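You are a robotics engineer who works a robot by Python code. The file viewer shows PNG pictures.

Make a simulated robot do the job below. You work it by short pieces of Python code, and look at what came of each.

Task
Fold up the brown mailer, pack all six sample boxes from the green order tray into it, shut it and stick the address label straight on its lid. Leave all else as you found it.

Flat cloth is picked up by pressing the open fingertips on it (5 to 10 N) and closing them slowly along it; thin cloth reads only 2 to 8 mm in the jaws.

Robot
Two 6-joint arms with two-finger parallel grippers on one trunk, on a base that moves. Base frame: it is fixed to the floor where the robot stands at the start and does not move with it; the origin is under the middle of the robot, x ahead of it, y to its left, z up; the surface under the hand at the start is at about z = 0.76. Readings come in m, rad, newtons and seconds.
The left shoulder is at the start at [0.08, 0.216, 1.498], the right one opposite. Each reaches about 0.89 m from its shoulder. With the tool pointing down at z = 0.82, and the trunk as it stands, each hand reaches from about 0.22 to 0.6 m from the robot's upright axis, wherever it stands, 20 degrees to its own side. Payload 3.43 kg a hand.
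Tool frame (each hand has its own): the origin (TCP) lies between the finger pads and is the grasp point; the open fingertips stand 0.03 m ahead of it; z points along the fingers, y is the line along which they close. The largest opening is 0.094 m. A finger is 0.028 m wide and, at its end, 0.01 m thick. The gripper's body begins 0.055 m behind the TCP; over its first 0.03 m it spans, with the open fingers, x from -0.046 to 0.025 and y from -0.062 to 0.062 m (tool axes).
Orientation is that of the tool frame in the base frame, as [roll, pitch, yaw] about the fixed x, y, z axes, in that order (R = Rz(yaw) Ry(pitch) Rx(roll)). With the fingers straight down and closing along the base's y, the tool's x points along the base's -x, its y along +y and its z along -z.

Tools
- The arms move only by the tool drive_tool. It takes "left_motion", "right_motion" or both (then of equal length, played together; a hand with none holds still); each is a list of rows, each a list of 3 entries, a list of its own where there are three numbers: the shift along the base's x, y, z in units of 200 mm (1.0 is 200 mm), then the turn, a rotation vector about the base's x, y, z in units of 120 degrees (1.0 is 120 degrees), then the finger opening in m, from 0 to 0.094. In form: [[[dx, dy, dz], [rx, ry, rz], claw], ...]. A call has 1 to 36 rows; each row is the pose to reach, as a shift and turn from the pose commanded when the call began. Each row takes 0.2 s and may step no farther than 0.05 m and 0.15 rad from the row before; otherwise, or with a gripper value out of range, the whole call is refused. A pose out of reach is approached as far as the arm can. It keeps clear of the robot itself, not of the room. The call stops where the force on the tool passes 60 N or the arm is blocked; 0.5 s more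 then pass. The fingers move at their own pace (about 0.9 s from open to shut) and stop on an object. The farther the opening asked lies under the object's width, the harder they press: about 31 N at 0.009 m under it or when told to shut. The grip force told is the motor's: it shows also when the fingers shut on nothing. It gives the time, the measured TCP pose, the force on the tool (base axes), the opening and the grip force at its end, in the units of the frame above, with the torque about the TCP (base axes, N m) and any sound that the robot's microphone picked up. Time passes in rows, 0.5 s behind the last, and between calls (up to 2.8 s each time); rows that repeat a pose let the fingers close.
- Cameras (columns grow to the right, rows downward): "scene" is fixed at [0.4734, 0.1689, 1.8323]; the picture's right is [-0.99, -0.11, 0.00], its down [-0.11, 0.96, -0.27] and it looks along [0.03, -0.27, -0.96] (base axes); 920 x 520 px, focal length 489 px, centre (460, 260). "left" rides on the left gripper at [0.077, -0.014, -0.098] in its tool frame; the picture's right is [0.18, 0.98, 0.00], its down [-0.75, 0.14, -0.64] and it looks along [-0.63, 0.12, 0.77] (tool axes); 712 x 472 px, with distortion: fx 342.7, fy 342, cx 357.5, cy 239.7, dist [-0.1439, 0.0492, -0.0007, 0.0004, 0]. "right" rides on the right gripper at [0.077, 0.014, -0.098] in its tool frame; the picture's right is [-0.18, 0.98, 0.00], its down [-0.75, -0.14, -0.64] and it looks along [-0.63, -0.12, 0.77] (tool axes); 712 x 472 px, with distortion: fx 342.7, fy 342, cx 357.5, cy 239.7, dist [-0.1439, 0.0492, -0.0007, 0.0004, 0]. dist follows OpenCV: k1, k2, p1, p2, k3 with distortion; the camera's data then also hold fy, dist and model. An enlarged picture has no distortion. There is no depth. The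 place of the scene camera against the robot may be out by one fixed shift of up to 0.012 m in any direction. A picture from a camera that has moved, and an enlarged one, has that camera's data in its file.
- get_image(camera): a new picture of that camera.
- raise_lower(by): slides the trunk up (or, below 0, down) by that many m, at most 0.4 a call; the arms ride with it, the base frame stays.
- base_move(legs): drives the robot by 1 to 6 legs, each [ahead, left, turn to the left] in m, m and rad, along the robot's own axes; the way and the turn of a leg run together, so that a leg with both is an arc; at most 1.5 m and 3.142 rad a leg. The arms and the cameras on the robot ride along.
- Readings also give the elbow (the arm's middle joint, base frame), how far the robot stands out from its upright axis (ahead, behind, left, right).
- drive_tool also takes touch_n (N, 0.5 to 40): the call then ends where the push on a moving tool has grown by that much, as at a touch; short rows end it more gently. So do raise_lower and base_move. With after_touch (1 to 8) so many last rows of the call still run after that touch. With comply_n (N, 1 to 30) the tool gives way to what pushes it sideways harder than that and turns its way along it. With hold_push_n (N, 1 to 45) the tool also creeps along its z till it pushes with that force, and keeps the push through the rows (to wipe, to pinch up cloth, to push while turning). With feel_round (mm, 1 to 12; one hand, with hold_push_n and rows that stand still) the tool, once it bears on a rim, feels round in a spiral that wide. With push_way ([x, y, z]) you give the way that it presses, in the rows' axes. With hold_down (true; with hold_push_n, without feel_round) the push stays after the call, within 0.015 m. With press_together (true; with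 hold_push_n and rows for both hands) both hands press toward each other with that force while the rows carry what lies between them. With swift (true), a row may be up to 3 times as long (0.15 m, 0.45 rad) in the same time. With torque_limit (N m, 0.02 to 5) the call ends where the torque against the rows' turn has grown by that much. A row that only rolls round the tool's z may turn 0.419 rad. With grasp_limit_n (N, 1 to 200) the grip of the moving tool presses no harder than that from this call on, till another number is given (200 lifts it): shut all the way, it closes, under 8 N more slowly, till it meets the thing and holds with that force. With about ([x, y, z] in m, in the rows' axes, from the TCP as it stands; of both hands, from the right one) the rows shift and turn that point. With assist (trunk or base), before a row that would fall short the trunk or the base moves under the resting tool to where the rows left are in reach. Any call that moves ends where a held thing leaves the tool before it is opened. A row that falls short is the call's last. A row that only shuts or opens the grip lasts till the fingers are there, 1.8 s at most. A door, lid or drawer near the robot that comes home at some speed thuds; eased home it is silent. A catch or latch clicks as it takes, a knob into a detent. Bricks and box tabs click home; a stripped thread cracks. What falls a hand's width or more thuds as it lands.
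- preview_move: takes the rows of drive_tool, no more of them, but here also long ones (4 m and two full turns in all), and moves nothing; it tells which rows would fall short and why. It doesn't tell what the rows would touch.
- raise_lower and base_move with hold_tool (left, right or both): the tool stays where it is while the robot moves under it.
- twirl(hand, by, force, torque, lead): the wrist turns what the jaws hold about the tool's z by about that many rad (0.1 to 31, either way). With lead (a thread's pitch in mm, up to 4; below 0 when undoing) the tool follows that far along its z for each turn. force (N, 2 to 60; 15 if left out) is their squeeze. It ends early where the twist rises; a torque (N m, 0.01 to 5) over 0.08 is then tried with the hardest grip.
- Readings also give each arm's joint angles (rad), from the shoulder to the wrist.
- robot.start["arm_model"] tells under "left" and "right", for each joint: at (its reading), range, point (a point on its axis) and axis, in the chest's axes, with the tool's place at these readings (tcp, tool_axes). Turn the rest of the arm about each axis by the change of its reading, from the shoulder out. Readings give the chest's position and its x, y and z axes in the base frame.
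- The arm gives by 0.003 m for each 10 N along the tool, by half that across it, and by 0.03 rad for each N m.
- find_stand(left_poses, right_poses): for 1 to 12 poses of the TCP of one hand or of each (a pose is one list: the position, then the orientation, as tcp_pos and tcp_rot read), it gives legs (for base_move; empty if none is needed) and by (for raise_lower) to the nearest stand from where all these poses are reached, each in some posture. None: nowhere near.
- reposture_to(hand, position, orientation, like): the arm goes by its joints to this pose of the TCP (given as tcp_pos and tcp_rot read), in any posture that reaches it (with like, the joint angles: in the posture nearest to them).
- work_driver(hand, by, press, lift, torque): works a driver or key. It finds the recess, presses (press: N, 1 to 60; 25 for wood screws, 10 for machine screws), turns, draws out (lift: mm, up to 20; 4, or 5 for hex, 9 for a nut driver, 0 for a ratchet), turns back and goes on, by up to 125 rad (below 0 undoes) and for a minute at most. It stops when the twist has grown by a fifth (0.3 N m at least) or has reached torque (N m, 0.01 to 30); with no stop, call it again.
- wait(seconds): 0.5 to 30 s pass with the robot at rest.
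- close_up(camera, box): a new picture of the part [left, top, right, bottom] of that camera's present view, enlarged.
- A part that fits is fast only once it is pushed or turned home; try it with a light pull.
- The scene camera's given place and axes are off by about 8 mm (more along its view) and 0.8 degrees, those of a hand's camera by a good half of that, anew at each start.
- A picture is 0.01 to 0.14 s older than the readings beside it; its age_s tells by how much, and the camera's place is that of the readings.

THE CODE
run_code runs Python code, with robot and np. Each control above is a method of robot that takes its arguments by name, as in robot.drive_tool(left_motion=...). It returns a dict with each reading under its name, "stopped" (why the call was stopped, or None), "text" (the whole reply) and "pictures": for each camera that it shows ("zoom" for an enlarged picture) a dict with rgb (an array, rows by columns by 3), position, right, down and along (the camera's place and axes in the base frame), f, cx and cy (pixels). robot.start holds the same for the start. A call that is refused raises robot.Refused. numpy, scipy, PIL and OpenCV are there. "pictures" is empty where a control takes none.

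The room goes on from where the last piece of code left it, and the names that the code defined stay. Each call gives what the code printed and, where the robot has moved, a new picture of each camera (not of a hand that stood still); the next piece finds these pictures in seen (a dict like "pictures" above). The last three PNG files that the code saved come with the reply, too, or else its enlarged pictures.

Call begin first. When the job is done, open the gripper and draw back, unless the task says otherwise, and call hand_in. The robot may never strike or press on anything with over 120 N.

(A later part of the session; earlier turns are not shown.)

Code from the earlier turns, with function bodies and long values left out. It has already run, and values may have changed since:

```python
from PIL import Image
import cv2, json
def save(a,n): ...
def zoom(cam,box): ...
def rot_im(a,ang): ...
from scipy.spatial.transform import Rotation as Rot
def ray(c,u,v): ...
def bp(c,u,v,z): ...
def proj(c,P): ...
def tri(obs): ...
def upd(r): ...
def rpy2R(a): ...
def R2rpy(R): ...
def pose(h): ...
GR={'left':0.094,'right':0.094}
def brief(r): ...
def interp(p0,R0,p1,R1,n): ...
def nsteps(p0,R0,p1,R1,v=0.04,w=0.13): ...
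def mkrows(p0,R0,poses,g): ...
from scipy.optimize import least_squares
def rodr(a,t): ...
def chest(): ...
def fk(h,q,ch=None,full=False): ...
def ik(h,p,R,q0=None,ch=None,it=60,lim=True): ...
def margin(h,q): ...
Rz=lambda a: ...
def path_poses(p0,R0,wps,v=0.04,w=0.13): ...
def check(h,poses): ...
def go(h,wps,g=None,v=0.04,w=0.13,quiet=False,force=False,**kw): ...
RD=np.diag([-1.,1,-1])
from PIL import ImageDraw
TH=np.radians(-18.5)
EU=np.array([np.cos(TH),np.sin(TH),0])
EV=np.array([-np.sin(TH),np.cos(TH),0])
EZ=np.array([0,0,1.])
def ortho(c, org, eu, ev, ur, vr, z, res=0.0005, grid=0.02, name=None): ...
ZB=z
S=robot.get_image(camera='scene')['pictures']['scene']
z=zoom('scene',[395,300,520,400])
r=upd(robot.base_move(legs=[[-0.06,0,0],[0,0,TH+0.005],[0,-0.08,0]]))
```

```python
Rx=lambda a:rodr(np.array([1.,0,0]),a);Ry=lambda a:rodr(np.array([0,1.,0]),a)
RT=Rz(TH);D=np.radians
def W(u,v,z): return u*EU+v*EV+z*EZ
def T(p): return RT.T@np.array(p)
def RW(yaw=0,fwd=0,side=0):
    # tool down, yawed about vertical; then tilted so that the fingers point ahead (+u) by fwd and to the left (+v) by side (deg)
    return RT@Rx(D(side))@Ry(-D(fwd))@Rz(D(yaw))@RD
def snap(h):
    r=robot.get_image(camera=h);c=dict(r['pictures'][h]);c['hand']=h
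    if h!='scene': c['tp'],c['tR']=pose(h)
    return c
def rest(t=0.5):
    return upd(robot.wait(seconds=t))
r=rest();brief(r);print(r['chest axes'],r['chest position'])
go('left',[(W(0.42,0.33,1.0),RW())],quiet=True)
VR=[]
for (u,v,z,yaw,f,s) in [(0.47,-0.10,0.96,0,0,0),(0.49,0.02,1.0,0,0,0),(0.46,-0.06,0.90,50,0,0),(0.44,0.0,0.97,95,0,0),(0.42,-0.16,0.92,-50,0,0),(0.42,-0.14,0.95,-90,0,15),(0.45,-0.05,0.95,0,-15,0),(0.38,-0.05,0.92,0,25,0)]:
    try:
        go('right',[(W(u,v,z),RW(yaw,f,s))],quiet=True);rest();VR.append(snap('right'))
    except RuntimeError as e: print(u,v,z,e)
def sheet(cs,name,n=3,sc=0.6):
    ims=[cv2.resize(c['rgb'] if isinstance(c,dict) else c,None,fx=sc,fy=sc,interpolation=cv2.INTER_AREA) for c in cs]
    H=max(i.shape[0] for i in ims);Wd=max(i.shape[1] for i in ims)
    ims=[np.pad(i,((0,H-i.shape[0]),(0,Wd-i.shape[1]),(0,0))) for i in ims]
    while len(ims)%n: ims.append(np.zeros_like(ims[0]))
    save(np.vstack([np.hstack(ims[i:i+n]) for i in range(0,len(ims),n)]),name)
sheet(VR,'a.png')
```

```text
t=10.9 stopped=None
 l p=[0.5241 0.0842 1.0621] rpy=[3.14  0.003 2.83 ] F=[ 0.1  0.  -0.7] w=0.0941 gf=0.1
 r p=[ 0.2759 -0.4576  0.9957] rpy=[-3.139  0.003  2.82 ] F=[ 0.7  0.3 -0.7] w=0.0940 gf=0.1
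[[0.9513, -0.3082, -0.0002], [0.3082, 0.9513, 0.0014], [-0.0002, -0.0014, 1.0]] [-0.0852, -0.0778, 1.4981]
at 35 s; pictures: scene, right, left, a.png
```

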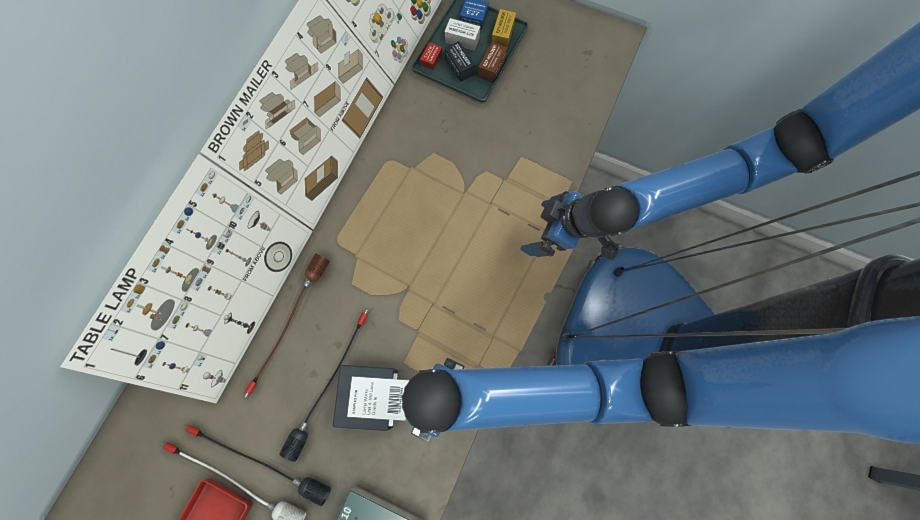

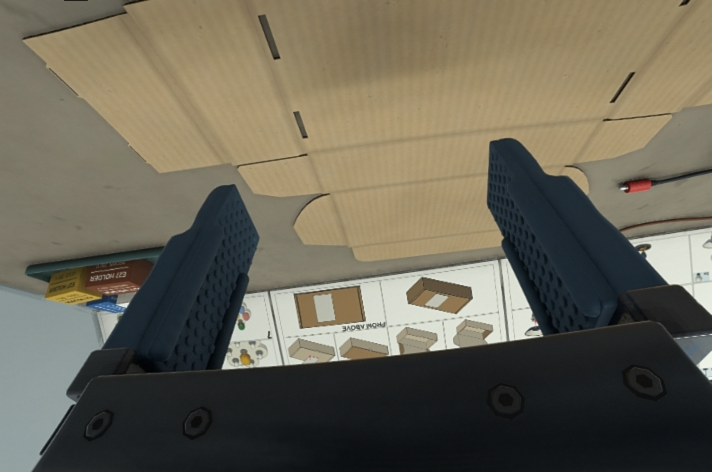

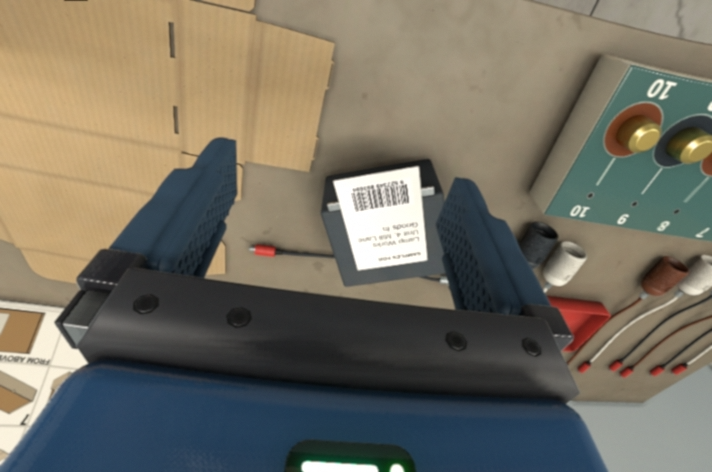

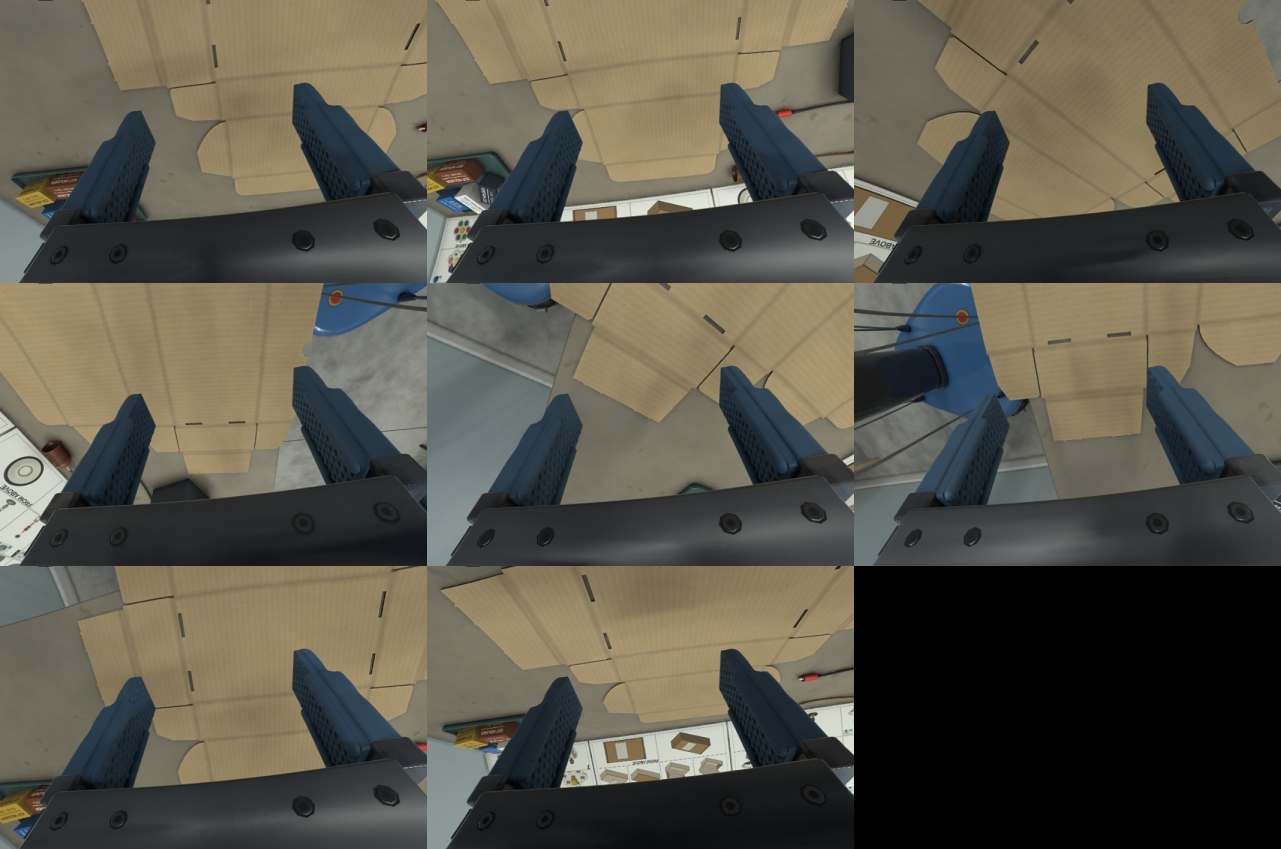

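```python
go('right',[(W(0.38,-0.38,0.98),RW())],quiet=True)
VL=[]
for (u,v,z,yaw,f,s) in [(0.45,0.15,0.96,0,0,0),(0.45,0.03,1.0,0,0,0),(0.46,0.10,0.91,-50,0,0),(0.44,0.04,0.97,-95,0,0),(0.44,0.19,0.95,50,0,0),(0.42,0.17,0.96,90,0,-15),(0.44,0.05,0.95,0,-15,0),(0.36,0.08,0.92,0,25,0)]:
    try:
        go('left',[(W(u,v,z),RW(yaw,f,s))],quiet=True);rest();VL.append(snap('left'))
    except RuntimeError as e: print(u,v,z,e)
sheet(VL,'a.png')
go('left',[(W(0.36,0.36,1.0),RW())],quiet=True)
SL0={'LF':W(0.4185,0.157,0.762),'LB':W(0.496,0.152,0.762),'RF':W(0.400,-0.106,0.762),'RB':W(0.478,-0.111,0.762)}
def find_slots(c,SL,tol=25):
    im=c['rgb'].astype(float);hsv=cv2.cvtColor(c['rgb'],cv2.COLOR_RGB2HSV)
    g=im[...,0]
    bg=cv2.morphologyEx(g,cv2.MORPH_CLOSE,cv2.getStructuringElement(cv2.MORPH_ELLIPSE,(25,25)))
    d=(bg-g)/np.maximum(bg,1)
    n,lab,st,cen=cv2.connectedComponentsWithStats((d>0.27).astype(np.uint8))
    out={}
    for k,P in SL.items():
        uv=proj(c,P)[0];e=proj(c,[P+0.015*EU,P-0.015*EU]);L=np.linalg.norm(e[0]-e[1])
        best=None
        for i in range(1,n):
            x,y,w,h,a=st[i]
            if x<=1 or y<=1 or x+w>=g.shape[1]-1 or y+h>=g.shape[0]-1: continue
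            ys,xs=np.nonzero(lab==i);pts=np.c_[xs,ys].astype(float)
            if a<15: continue
            ev=np.linalg.eigvalsh(np.cov(pts.T));Ls=np.sqrt(12*ev[1])
            dd=np.linalg.norm(cen[i]+0.5-uv)
            if dd<tol and abs(Ls/L-1)<0.22 and (best is None or dd<best[0]): best=(dd,cen[i]+0.5)
        if best: out[k]=best[1]
    return out
for c in VR+VL:
    c['sl']=find_slots(c,SL0);print(c['hand'],{k:(T(bp(c,*uv,0.762))[:2]*1000).round(1).tolist() for k,uv in c['sl'].items()})
```

```text
right {'RB': [478.0, -102.3]}
right {'LB': [493.5, 171.0], 'RB': [477.7, -106.7]}
right {'RB': [478.5, -106.9]}
right {'LF': [411.2, 173.2], 'LB': [496.3, 168.0]}
right {'RB': [484.7, -97.9]}
right {'RF': [403.5, -99.8], 'RB': [486.6, -104.5]}
right {'LB': [499.1, 174.8], 'RF': [399.9, -99.6], 'RB': [482.8, -104.5]}
right {'RF': [396.0, -100.1], 'RB': [479.8, -104.9]}
left {'LF': [418.7, 157.2], 'LB': [496.1, 152.3], 'RB': [480.1, -109.4]}
left {'LF': [416.5, 154.5], 'LB': [493.2, 149.8], 'RB': [478.3, -110.2]}
left {'LB': [490.2, 153.8]}
left {'RF': [393.6, -99.6], 'RB': [471.4, -103.9]}
left {'LF': [422.8, 161.1], 'LB': [499.9, 156.4]}
left {'LF': [424.0, 164.0], 'LB': [500.6, 159.5]}
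left {'LF': [417.1, 156.0], 'RF': [401.9, -104.1], 'RB': [477.2, -108.7]}
left {'LF': [419.3, 155.9], 'LB': [496.8, 151.2], 'RB': [481.1, -109.2]}
at 63 s; pictures: scene, right, left, a.png
```

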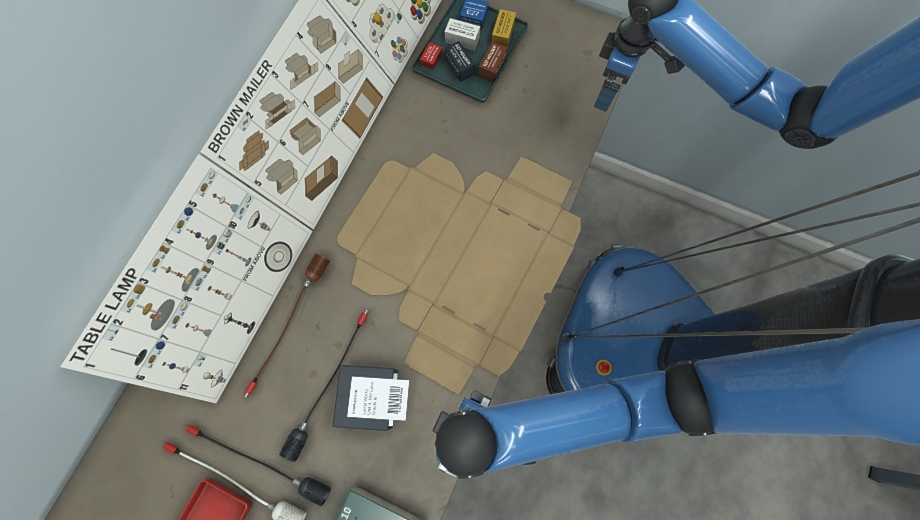

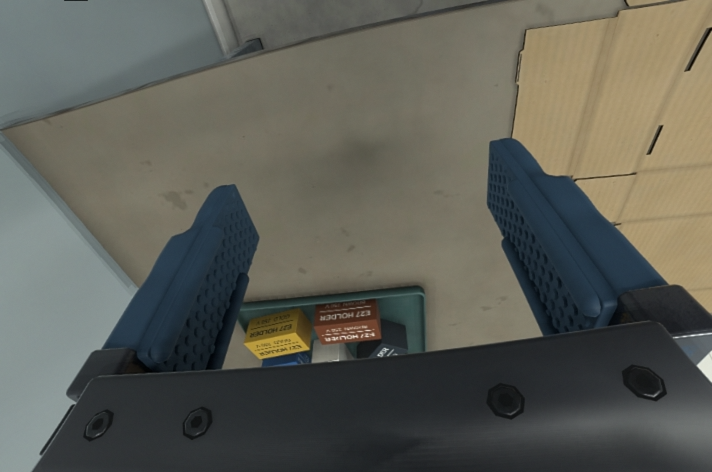

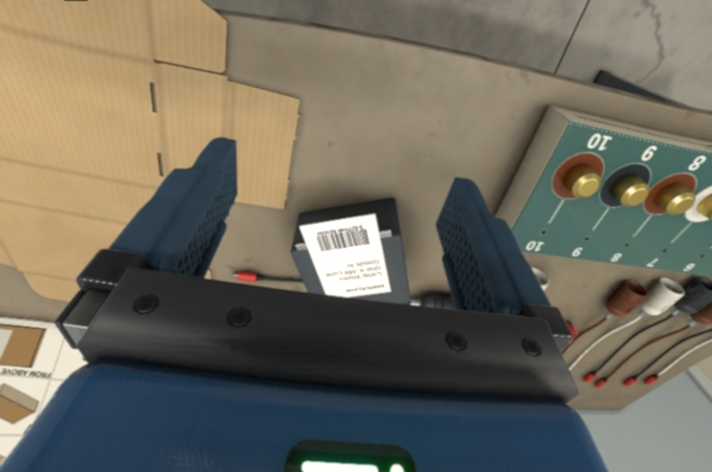

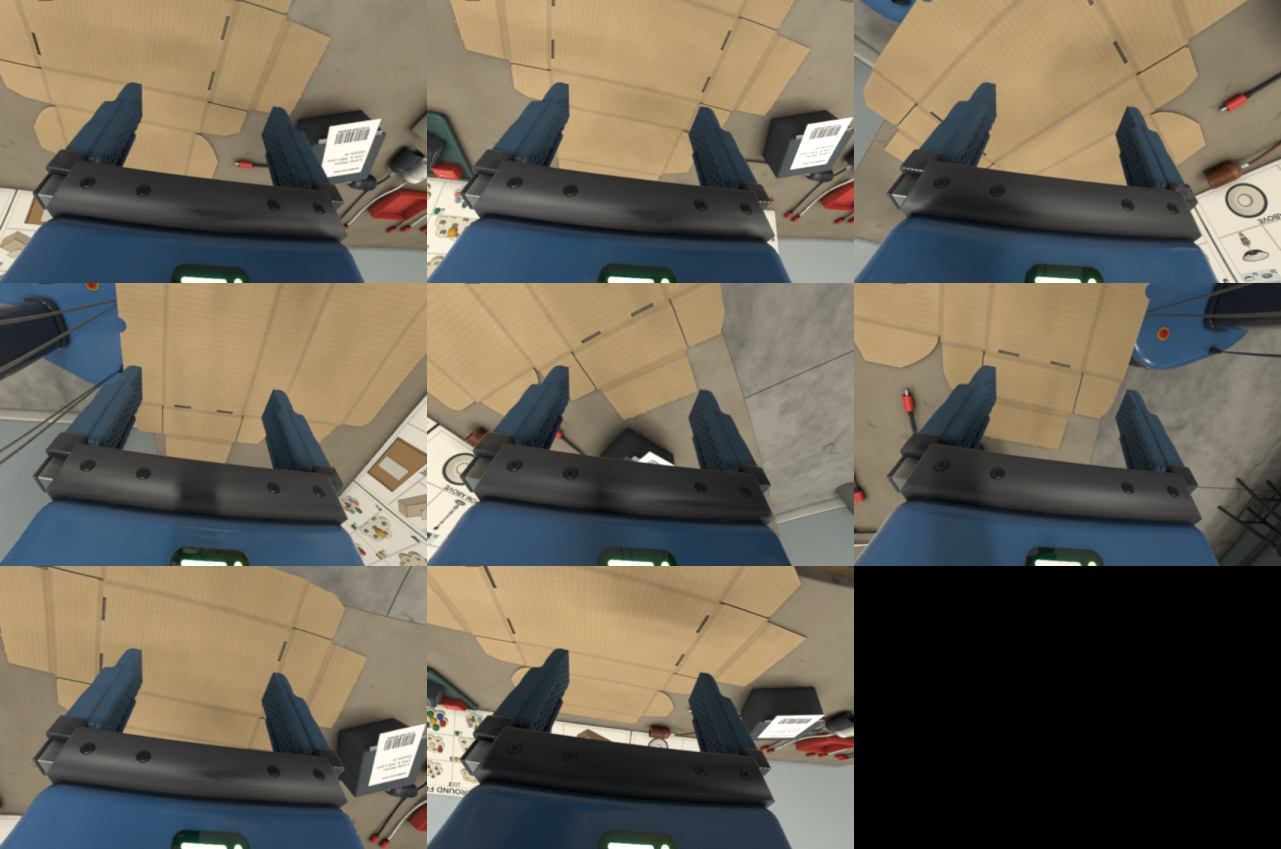

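```python
CAL={'left':np.zeros(6),'right':np.zeros(6),'scene':np.zeros(6)}
def corr(c,x=None):
    x=CAL[c['hand']] if x is None else x
    M=np.array([c['right'],c['down'],c['along']]).T
    U,_,Vt=np.linalg.svd(M);M=U@Vt
    d=dict(c);d['position']=np.array(c['position'])+M@x[:3]
    M2=M@Rot.from_rotvec(x[3:]).as_matrix();d['right'],d['down'],d['along']=M2.T
    return d
for c in VR+VL:
    c['sl']=find_slots(c,{k:v+(W(0,0.008,0) if c['hand']=='right' else 0) for k,v in SL0.items()},tol=32)
ZB['hand']='scene';ZB['sl']=find_slots(ZB,SL0);print(ZB['sl'])
keys=list(SL0)
def resid(x,zfix=None):
    cal={'left':x[:6],'right':x[6:12],'scene':x[12:18]};P={k:np.r_[x[18+2*i:20+2*i],x[26]] for i,k in enumerate(keys)}
    e=[]
    for c in VR+VL+[ZB]:
        cc=corr(c,cal[c['hand']])
        for k,uv in c['sl'].items(): e+=list((proj(cc,P[k])[0]-uv)/0.8)
    for h in ('left','right'): e+=list(cal[h][:3]/0.004)+list(cal[h][3:]/0.008)
    e+=list(cal['scene'][:3]/0.01)+list(cal['scene'][3:]/0.014)
    if zfix: e.append((x[26]-zfix)/0.0003)
    return np.array(e)
x0=np.r_[np.zeros(18),np.concatenate([SL0[k][:2] for k in keys]),0.762]
s=least_squares(resid,x0,loss='soft_l1',x_scale=0.001);print(s.x[:18].reshape(3,6),s.x[26],np.sqrt(np.mean(s.fun**2)));print(s.fun.round(1))
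print([T(np.r_[s.x[18+2*i:20+2*i],0]) for i in range(4)])
go('right',[(W(0.43,-0.36,0.83),RW())],g=0.0,quiet=True)
r=go('right',[(W(0.43,-0.36,0.80),RW())])
r=go('right',[(W(0.43,-0.36,0.775),RW())],v=0.0015,touch_n=3);print(r['text'])
```

```text
{'LF': array([497.8889, 369.6481]), 'LB': array([438.1442, 336.8654]), 'RF': array([601.8736, 177.9396]), 'RB': array([543.8626, 148.3681])}
[[ 0.0052  0.0016 -0.0048 -0.0028  0.0045  0.0021]
 [-0.0024 -0.0028  0.0167  0.0092 -0.0026  0.0022]
 [-0.0009  0.0025 -0.0059 -0.0033 -0.0012 -0.0077]] 0.7624507261192653 0.9585957150235326
[ 1.   1.4  0.8  0.6 -2.1  0.  -1.3  0.2  1.7 -0.7 -0.8 -0.8  1.5 -0.4 -0.6  0.5 -0.7 -0.3 -0.8 -0.5  0.8 -0.2  1.4 -0.6 -0.4 -0.1 -0.1  0.2 -2.1
  0.4  0.5  0.3  0.   0.   0.  -0.3  0.5 -0.7  0.7 -0.  -0.2  2.9 -0.1  2.7  0.1  2.2 -0.5  0.4  1.1 -0.7  0.5 -0.7 -0.3 -0.2 -0.1  0.1  0.6  0.2
  0.   0.2 -1.   0.2 -1.1 -0.6 -0.8  2.2  0.8 -0.6  0.8 -0.9 -0.8 -0.9  0.1  0.  -0.2  0.2 -0.1 -0.2  0.2  0.   1.3  0.4 -1.2 -0.4  0.6  0.3 -0.6
 -0.7  4.2  1.1 -0.3  0.3 -0.1  0.3 -0.6 -0.2 -0.1 -0.6]
[array([0.4169, 0.1638, 0.    ]), array([0.4951, 0.1593, 0.    ]), array([ 0.4008, -0.1003,  0.    ]), array([ 0.4792, -0.1049,  0.    ])]
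t=65.0 stopped=None
 l p=[0.4568 0.2242 0.9998] rpy=[-3.138  0.005  2.816] F=[ 0.   0.7 -0.1] w=0.0941 gf=0.1
 r p=[ 0.2945 -0.4777  0.802 ] rpy=[-3.138  0.     2.816] F=[ 0.4 -0.5 -0.6] w=0.0001 gf=23.9
  >> ["stopped in row 11 (right hand): the force on the tool changed by as much as was asked; the commanded pose now lies on the row's line, as far along as the tool got"]
t=67.6 stopped=stopped in row 11 (right hand): the force on the tool changed by as much as was asked; the commanded pose now lies on the row's line, as far along as the tool got
 l p=[0.457  0.2242 0.9997] rpy=[-3.138  0.005  2.816] F=[-0.9  0.4 -0.6] w=0.0941 gf=0.0
 r p=[ 0.2953 -0.4801  0.79  ] rpy=[-3.138  0.     2.816] F=[ 0.6 -0.5 -0.1] w=0.0001 gf=24.8
time: 67.6
left_tcp_pos: [0.457, 0.2242, 0.9997]
left_tcp_rot: [-3.138, 0.005, 2.816]
left_force: [-0.9, 0.4, -0.6]
left_ft_torque: [0.01, 0.02, 0.04]
left_gripper_width: 0.0941
left_grasp_force: 0.0
left_joint angles: [0.611, 0.182, 0.0, 1.684, 0.005, -1.864, -0.62]
left_elbow: [0.1562, 0.1305, 1.1489]
right_tcp_pos: [0.2953, -0.4801, 0.79]
right_tcp_rot: [-3.138, 0.0, 2.816]
right_force: [0.6, -0.5, -0.1]
right_ft_torque: [-0.01, -0.02, 0.03]
right_gripper_width: 0.0001
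right_grasp_force: 24.8
right_joint angles: [0.122, 0.278, 0.0, 0.871, -0.003, -1.147, -0.11]
right_elbow: [0.0485, -0.3628, 1.158]
right joints allow a turn about the tool's z of: [3.142, -2.793]
trunk travel left (down, up): [-0.83, 0.01]
robot x, y, heading: [-0.0843, -0.0796, -0.311]
stands out: [0.532, 0.401, 0.516, 0.383]
chest position: [-0.0849, -0.077, 1.4982]
chest axes: [[0.9513, -0.3081, -0.0003], [0.3081, 0.9513, -0.0001], [0.0003, 0.0, 1.0]]
stopped in row 11 (right hand): the force on the tool changed by as much as was asked; the commanded pose now lies on the row's line, as far along as the tool got
at 68 s; pictures: scene, right
```

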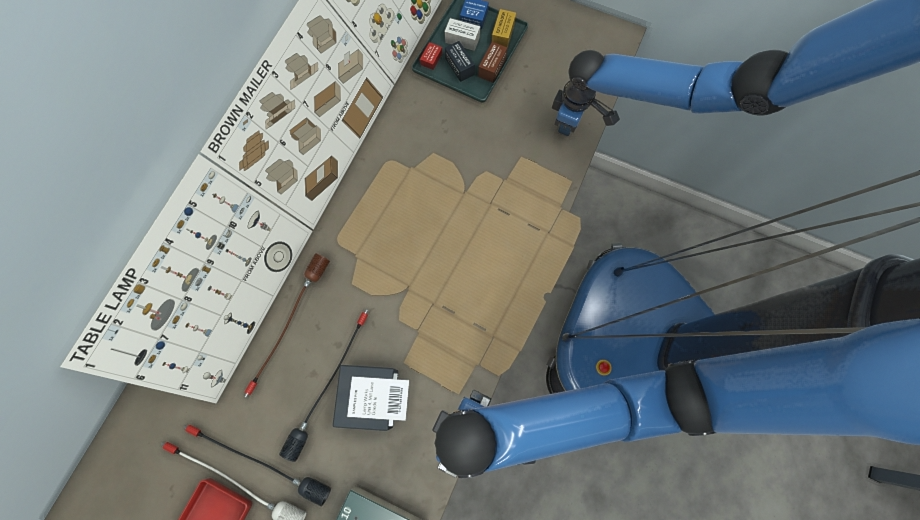

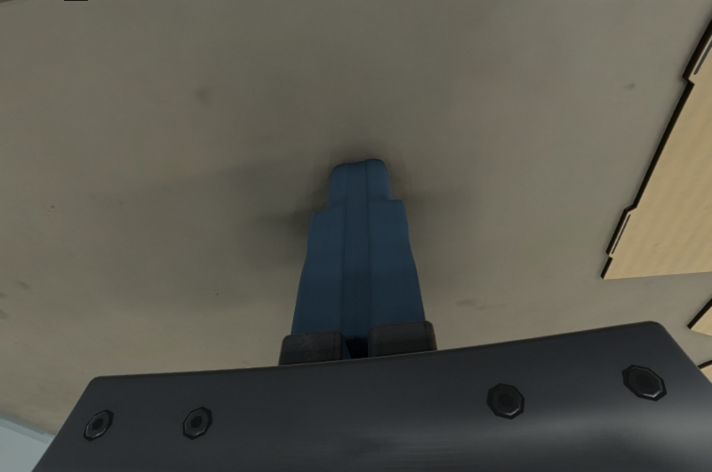

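```python
CAL['left'],CAL['right'],CAL['scene']=s.x[:6].copy(),s.x[6:12].copy(),s.x[12:18].copy()
SL1={k:np.r_[s.x[18+2*i:20+2*i],s.x[26]] for i,k in enumerate(keys)}
def cam(h): return corr(snap(h))
def czoom(h,box):
    z=dict(zoom(h,box));z['hand']=h;return z
go('right',[(W(0.43,-0.36,0.86),RW()),(W(0.45,-0.15,0.86),RW())],g=0.05,quiet=True)
go('left',[(W(0.42,0.2,0.98),RW(-90,0,-15)),(W(0.44,0.05,0.92),RW(-90,0,-55))],quiet=True)
rest();c1=cam('left');save(cv2.resize(c1['rgb'],None,fx=1.5,fy=1.5,interpolation=cv2.INTER_CUBIC),'a.png');pr1=pose('right')
go('right',[(W(0.45,-0.15,0.86),RW(-90))],quiet=True)
rest();c2=cam('left');save(cv2.resize(c2['rgb'],None,fx=1.5,fy=1.5,interpolation=cv2.INTER_CUBIC),'b.png');pr2=pose('right')
```

```text
at 78 s; pictures: scene, right, left, a.png, b.png
```

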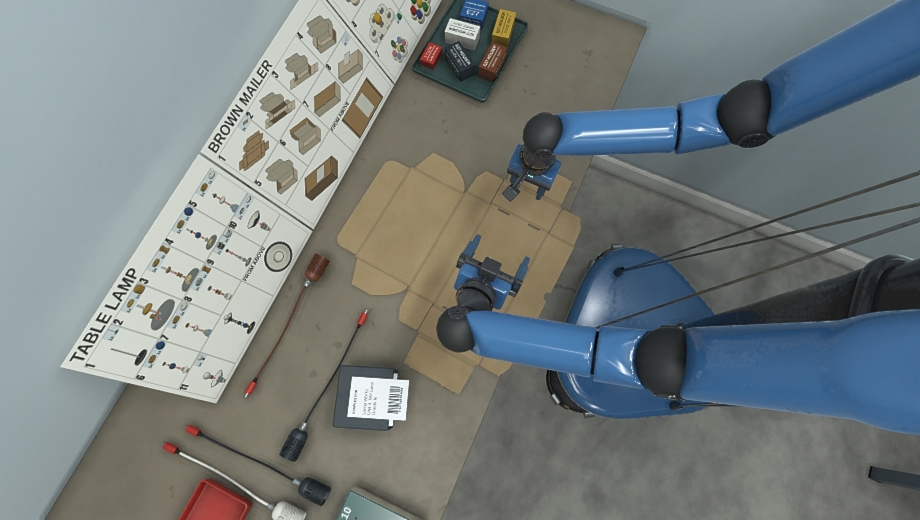

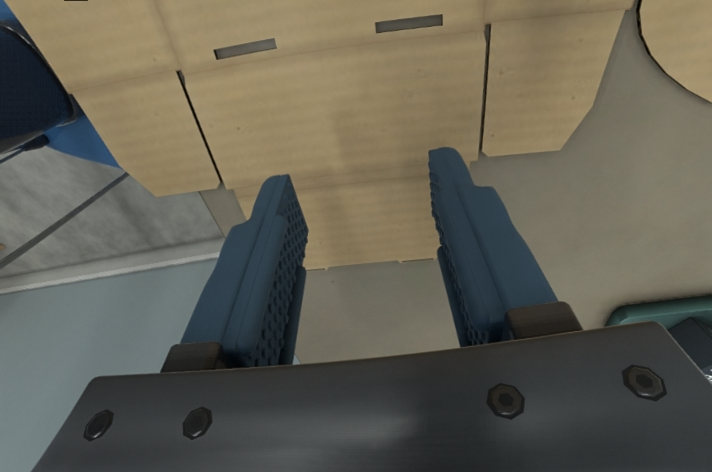

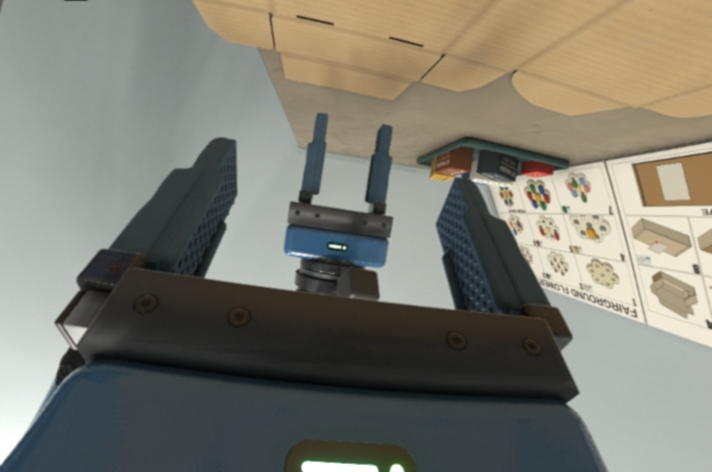

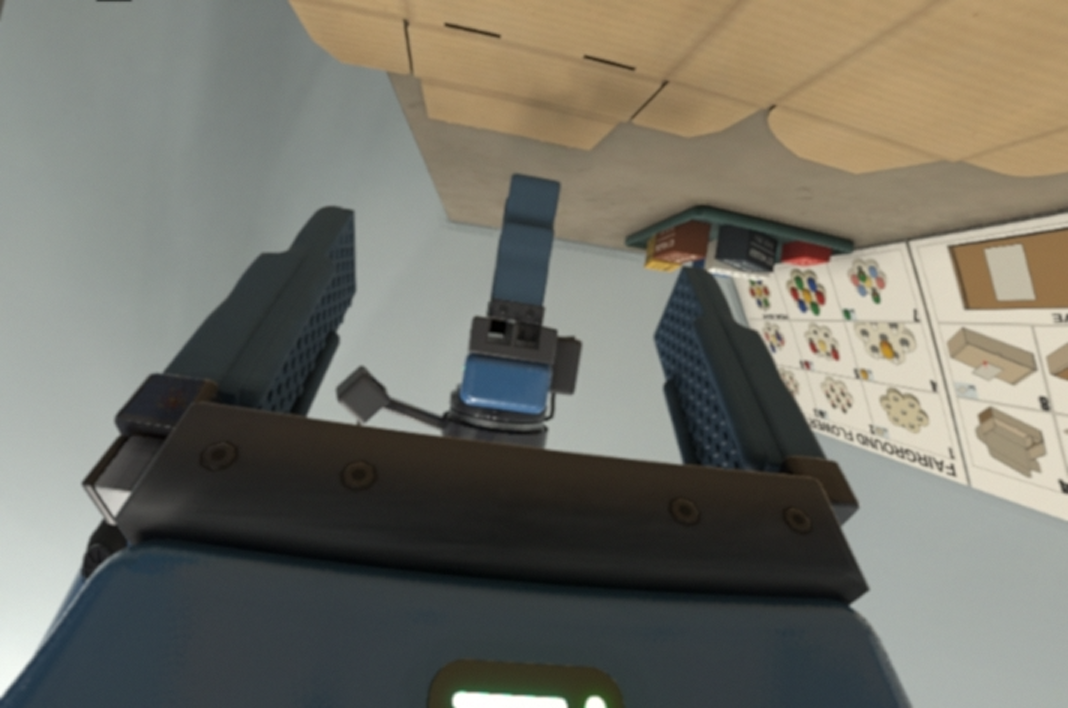

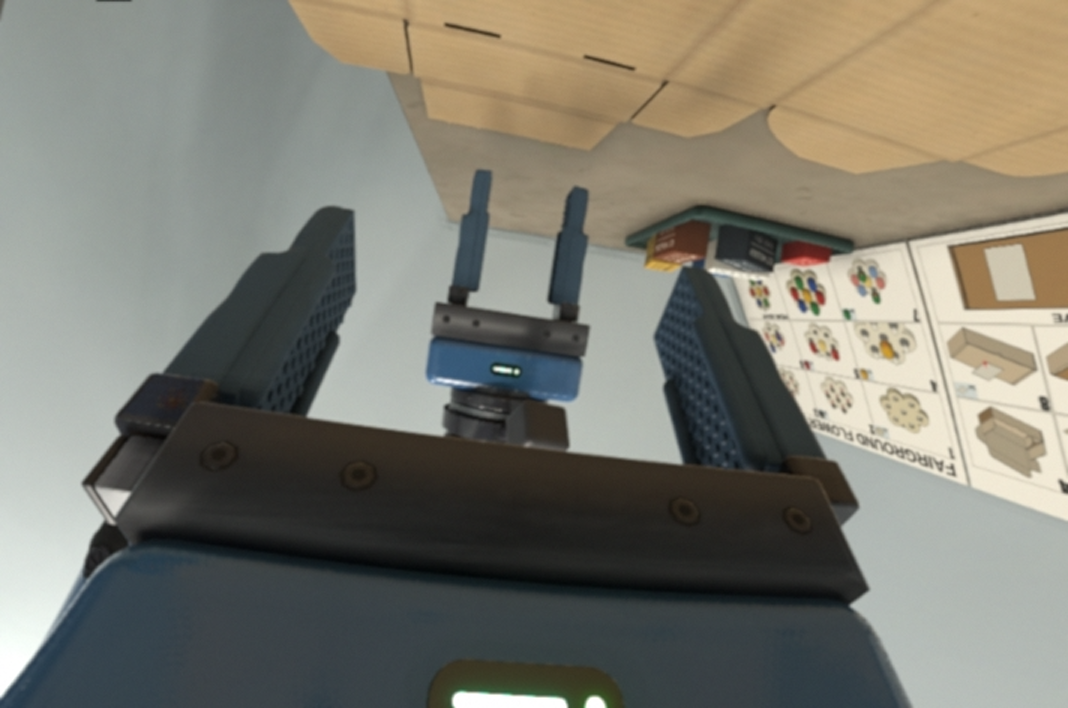

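```python
def ortho3(c,org,e1,e2,r1,r2,res=0.0005,grid=0.02,name=None):
    # e1 up, e2 to the left
    us=np.arange(r1[1],r1[0],-res);vs=np.arange(r2[1],r2[0],-res)
    U,V=np.meshgrid(us,vs,indexing='ij')
    P=np.array(org)+U[...,None]*e1+V[...,None]*e2
    uv=proj(c,P.reshape(-1,3)).reshape(U.shape+(2,)).astype(np.float32)
    im=cv2.remap(np.ascontiguousarray(c['rgb']),uv[...,0]-0.5,uv[...,1]-0.5,cv2.INTER_CUBIC)
    I=Image.fromarray(im)
    if grid:
        d=ImageDraw.Draw(I,'RGBA')
        for u in np.arange(np.ceil(r1[0]/grid)*grid,r1[1],grid):
            y=(r1[1]-u)/res;d.line([(0,y),(I.size[0],y)],fill=(0,255,255,60));d.text((2,y),'%d'%round(u*1000),fill=(255,255,0,255))
        for v in np.arange(np.ceil(r2[0]/grid)*grid,r2[1],grid):
            x=(r2[1]-v)/res;d.line([(x,0),(x,I.size[1])],fill=(0,255,255,60));d.text((x+1,2),'%d'%round(v*1000),fill=(255,255,0,255))
    if name: I.save(name)
    return np.array(I)
a=ortho3(c1,pr1[0]+pr1[1][:,1]*0.03,pr1[1][:,2],pr1[1][:,0],(-0.14,0.04),(-0.07,0.12),res=0.0003,grid=0.01)
b=ortho3(c2,pr2[0]+pr2[1][:,0]*0.014,pr2[1][:,2],pr2[1][:,1],(-0.14,0.04),(-0.08,0.08),res=0.0003,grid=0.01)
save(np.hstack([a,b]),'a.png')
# box frame
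cen=np.mean(list(SL1.values()),0);ey=(SL1['LF']+SL1['LB']-SL1['RF']-SL1['RB']);ey/=np.linalg.norm(ey);ex=np.cross(ey,EZ)
print(T(cen),np.degrees(np.arctan2(ex[1],ex[0])),np.linalg.norm(SL1['LF']-SL1['RF']),np.linalg.norm(SL1['LF']-SL1['LB']))
ortho3(corr(ZB),cen,ex,ey,(-0.16,0.37),(-0.3,0.3),res=0.0005,grid=0.02,name='b.png');
cR=cam('right');ortho3(cR,cen,ex,ey,(-0.16,0.17),(-0.3,-0.1),res=0.0003,grid=0.01,name='c.png');
```

```text
[0.448  0.0295 0.7625] -21.967397885098553 0.26465485181464554 0.07828795368806833
at 78 s; pictures: a.png, b.png, c.png
```

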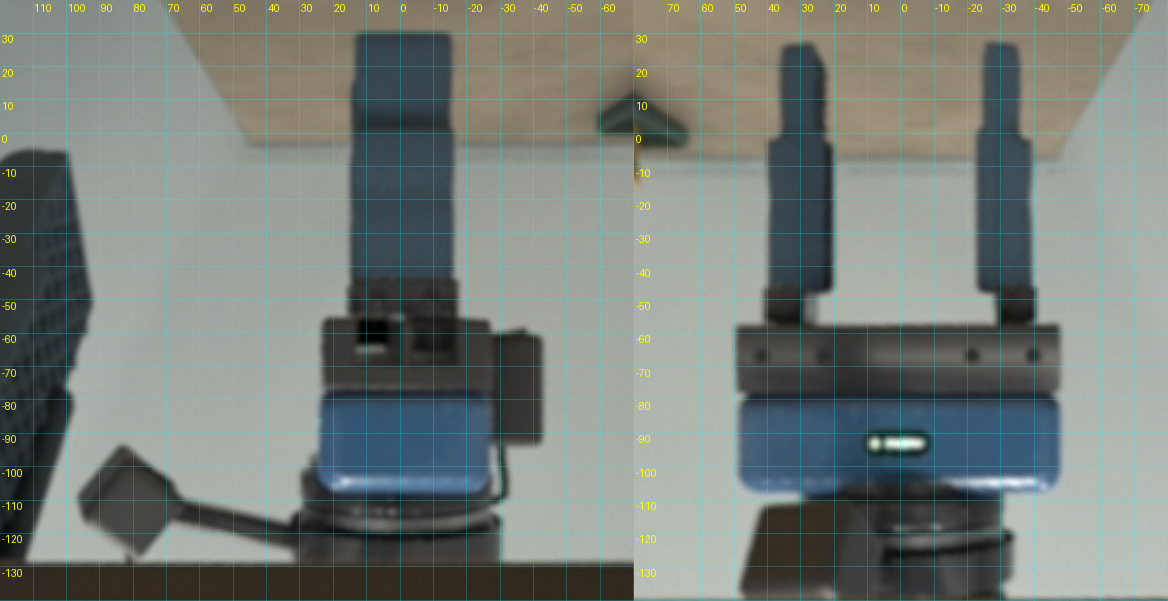

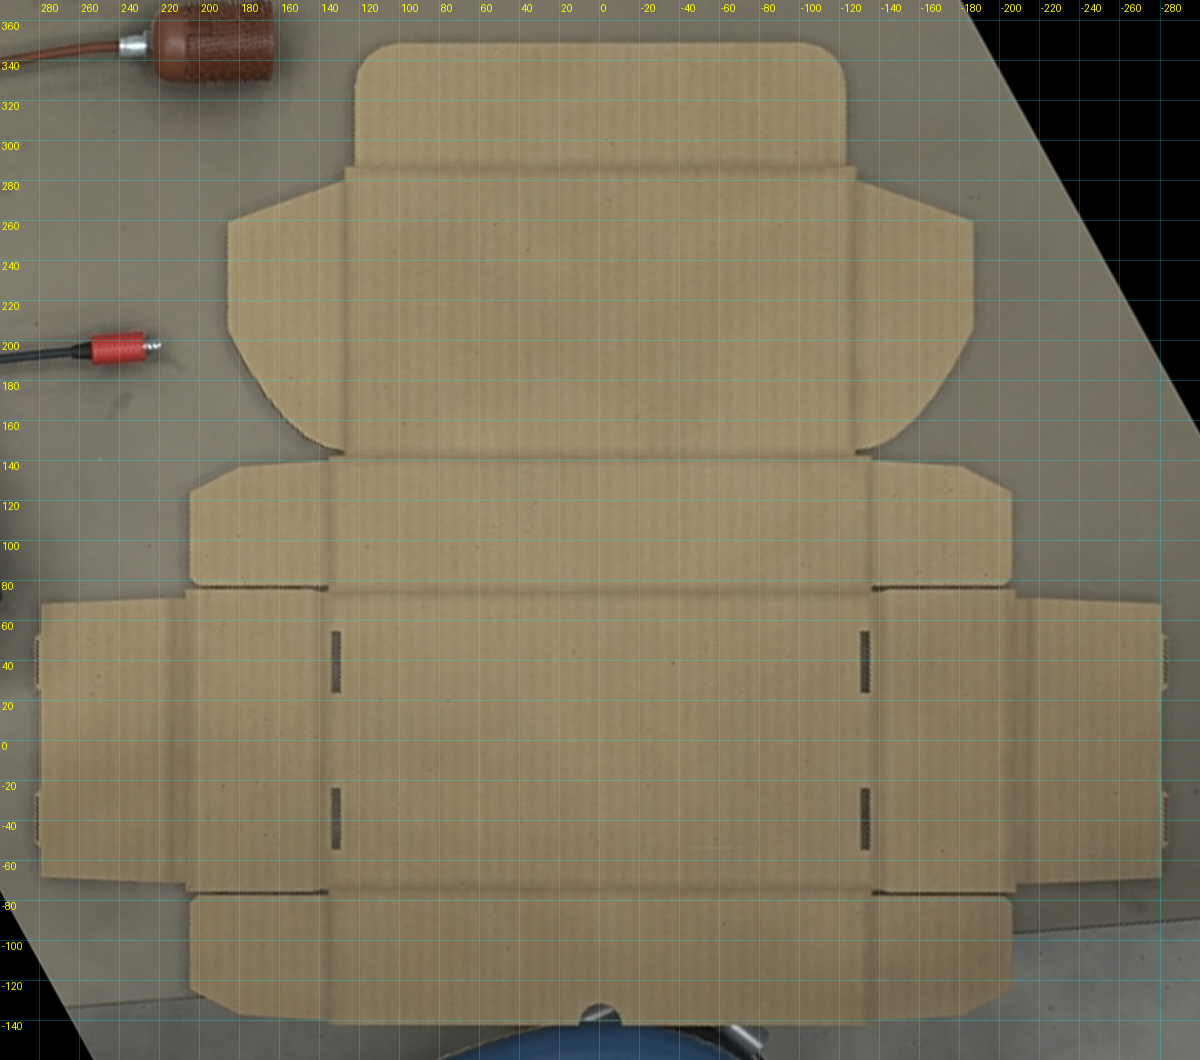

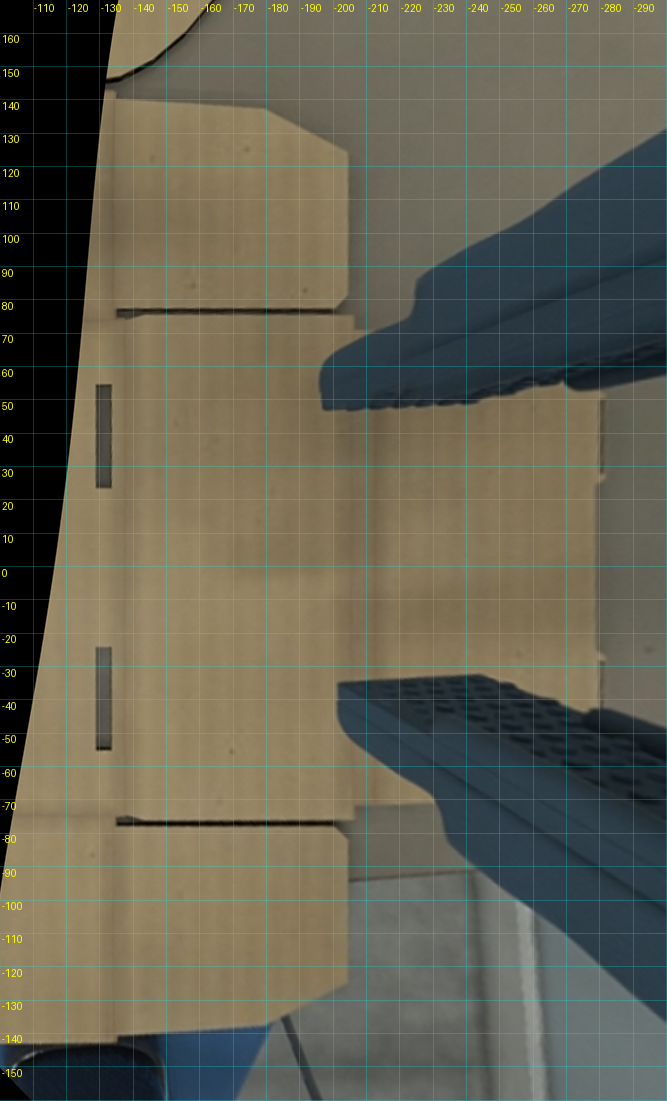

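```python
SC=cam('scene')
for uv in [(648,25),(449,499),(607,129),(470,440)]: print(T(bp(SC,*uv,0.76)))
go('left',[(W(0.42,0.2,0.98),RW(-90,0,-15)),(W(0.38,0.28,0.98),RW())],quiet=True)
go('right',[(W(0.448,0.0295,0.86),RW(-3.47)),(W(0.448,0.0295,0.803),RW(-3.47))],g=0.09)
r=go('right',[(W(0.448,0.0295,0.785),RW(-3.47))],v=0.0012,touch_n=3)
def hold(h,f,n=6,**kw):
    r=upd(robot.drive_tool(**{h+'_motion':[[[0,0,0],[0,0,0],GR[h]]]*n},hold_push_n=f,**kw));return r
r=hold('right',5);print(r['text'])
```

```text
[ 0.3496 -0.7511  0.76  ]
[0.3277 0.5046 0.76  ]
[ 0.3377 -0.4157  0.76  ]
[0.3369 0.3851 0.76  ]
Traceback (most recent call last):
  File "code15", line 5, in <module>
    go('right',[(W(0.448,0.0295,0.86),RW(-3.47)),(W(0.448,0.0295,0.803),RW(-3.47))],g=0.09)
    ~~^^^^^^^^^^^^^^^^^^^^^^^^^^^^^^^^^^^^^^^^^^^^^^^^^^^^^^^^^^^^^^^^^^^^^^^^^^^^^^^^^^^^^
  File "code6", line 21, in go
    raise RuntimeError('IK problem %s of %d'%(bad[:3],len(poses)))
RuntimeError: IK problem [(10, np.float64(0.0296), [-0.65, 0.76, 0.0, 0.28, 0.0, -1.04, 0.85]), (11, np.float64(0.015), [-0.67, 0.74, 0.0, 0.33, 0.0, -1.08, 0.74]), (12, np.float64(0.033), [-0.67, 0.71, 0.0, 0.33, 0.0, -1.04, 0.74])] of 14
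at 83 s; pictures: scene, left
```

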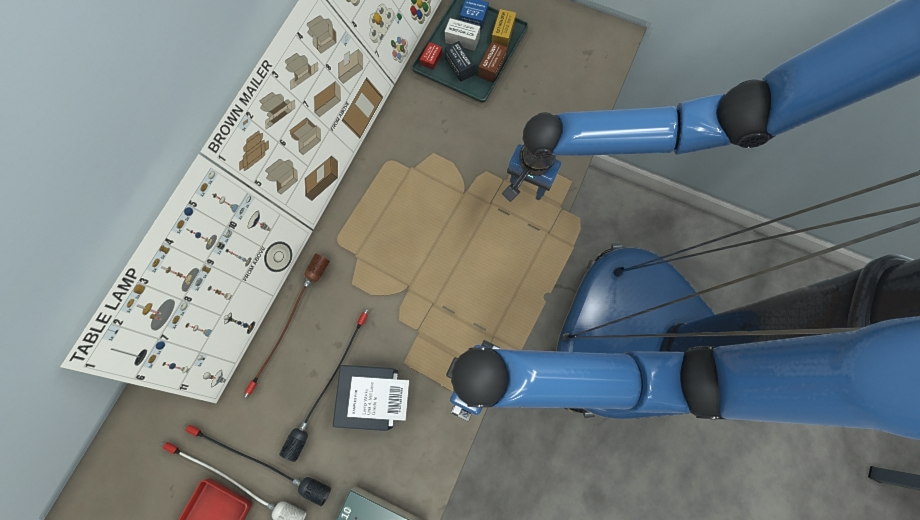

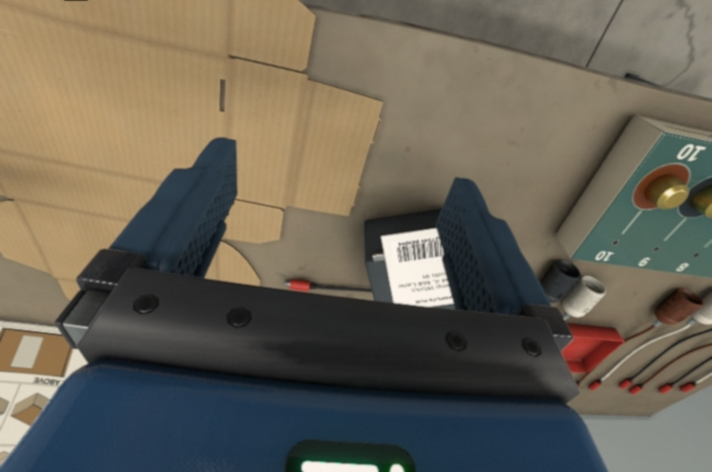

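```python
go('left',[(W(0.40,0.26,0.91),RW())],quiet=True)
r=upd(robot.raise_lower(by=-0.10,hold_tool='both'));brief(r);print(r['chest position'])
go('right',[(W(0.448,0.0295,0.86),RW(-3.47)),(W(0.448,0.0295,0.803),RW(-3.47))],g=0.09)
r=go('right',[(W(0.448,0.0295,0.785),RW(-3.47))],v=0.0012,touch_n=3)
def hold(h,f,n=6,**kw):
    r=upd(robot.drive_tool(**{h+'_motion':[[[0,0,0],[0,0,0],GR[h]]]*n},hold_push_n=f,**kw));return r
r=hold('right',5);print(r['text'])
```

```text
t=85.3 stopped=None
 l p=[0.4629 0.1192 0.9119] rpy=[-3.139  0.006  2.816] F=[0.2 1.  0. ] w=0.0941 gf=0.1
 r p=[ 0.3784 -0.286   0.8559] rpy=[-3.14   0.001  1.246] F=[ 0.4 -0.4 -0.9] w=0.0501 gf=0.0
[-0.0841, -0.0774, 1.4007]
t=88.6 stopped=None
 l p=[0.4619 0.1192 0.911 ] rpy=[-3.138  0.004  2.816] F=[-0.3  0.6 -0.4] w=0.0941 gf=0.0
 r p=[ 0.4327 -0.1134  0.804 ] rpy=[ 3.138 -0.002  2.759] F=[-0.1 -0.1  0. ] w=0.0902 gf=0.0
  >> ["stopped in row 12 (right hand): the force on the tool changed by as much as was asked; the commanded pose now lies on the row's line, as far along as the tool got"]
t=91.5 stopped=stopped in row 12 (right hand): the force on the tool changed by as much as was asked; the commanded pose now lies on the row's line, as far along as the tool got
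 l p=[0.4615 0.1193 0.9109] rpy=[-3.138  0.004  2.816] F=[ 0.1 -0.2 -0.5] w=0.0941 gf=0.1
 r p=[ 0.4359 -0.1144  0.7932] rpy=[ 3.141 -0.002  2.759] F=[-0.2 -0.5  0.5] w=0.0902 gf=0.1
time: 92.9
left_tcp_pos: [0.4619, 0.119, 0.9113]
left_tcp_rot: [-3.138, 0.006, 2.816]
left_force: [-0.1, -0.3, -0.5]
left_mean force: [0.03, -0.12, 0.28]
left_ft_torque: [0.03, -0.02, 0.0]
left_gripper_width: 0.0941
left_grasp_force: 0.0
left_joint angles: [0.354, 0.155, 0.0, 1.756, 0.003, -1.908, -0.367]
left_elbow: [0.1493, 0.1073, 1.0429]
right_tcp_pos: [0.4358, -0.1143, 0.7931]
right_tcp_rot: [3.141, 0.0, 2.757]
right_force: [0.6, 0.7, 4.4]
right_mean force: [0.48, -0.09, 4.28]
right_ft_torque: [-0.13, 0.07, 0.0]
right_gripper_width: 0.0901
right_grasp_force: 0.2
right_joint angles: [-0.675, 0.695, 0.0, 0.524, 0.0, -1.218, 0.744]
right_elbow: [0.1676, -0.213, 1.1428]
right joints allow a turn about the tool's z of: [2.269, -3.665]
trunk travel left (down, up): [-0.729, 0.111]
robot x, y, heading: [-0.0844, -0.0796, -0.311]
stands out: [0.559, 0.401, 0.417, 0.383]
chest position: [-0.0844, -0.0765, 1.3973]
chest axes: [[0.9513, -0.3081, 0.0001], [0.3081, 0.9513, 0.0], [-0.0001, 0.0001, 1.0]]
at 93 s; pictures: scene, right, left
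```

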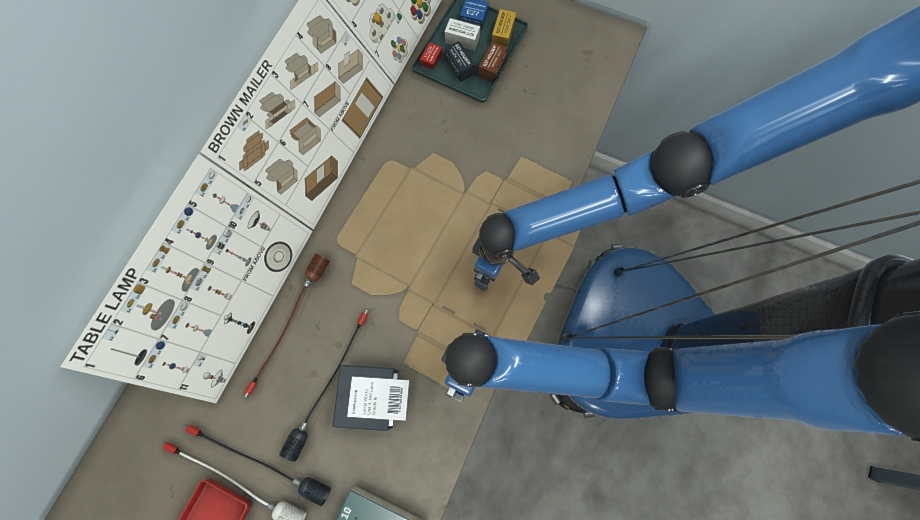

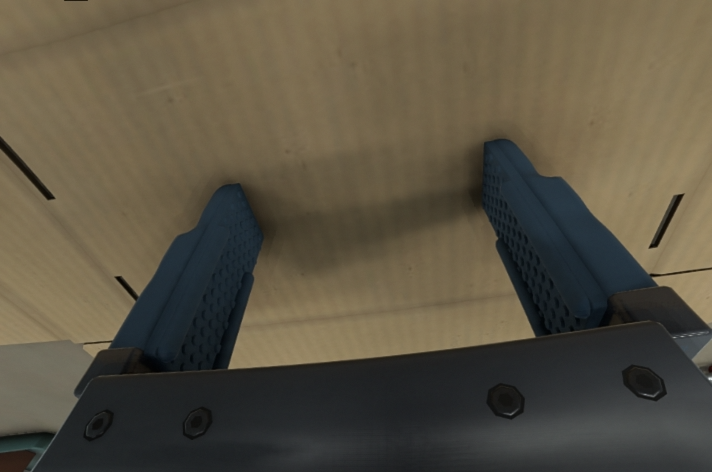

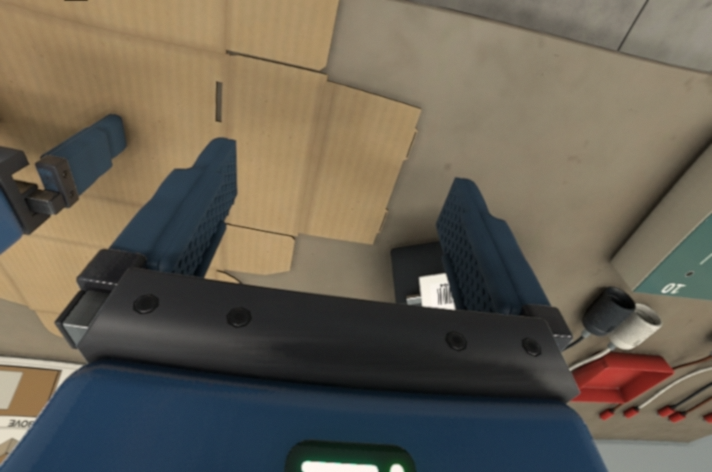

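```python
p,R=pose('right')
r=go('right',[(W(0.42,-0.10,p[2]),RW(0.7))],v=0.008,hold_push_n=5);print(r['right_ft_torque'])
p,R=pose('right')
go('right',[(p+[0,0,0.03],R),(W(0.40,-0.30,0.88),RW())],v=0.03)
```

```text
t=96.8 stopped=None
 l p=[0.4619 0.1191 0.9113] rpy=[-3.138  0.006  2.816] F=[-0.2  0.1  0.8] w=0.0941 gf=0.1
 r p=[ 0.3658 -0.2264  0.7931] rpy=[ 3.142 -0.002  2.831] F=[0.9 1.5 4.6] w=0.0902 gf=0.4
[-0.04, 0.04, -0.02]
t=99.3 stopped=None
 l p=[0.4621 0.119  0.9112] rpy=[-3.138  0.004  2.816] F=[ 0.4  0.1 -0.5] w=0.0941 gf=0.0
 r p=[ 0.2837 -0.4118  0.8789] rpy=[3.135 0.002 2.826] F=[-0.8 -0.3  0.2] w=0.0902 gf=0.1
at 99 s; pictures: scene, right
```

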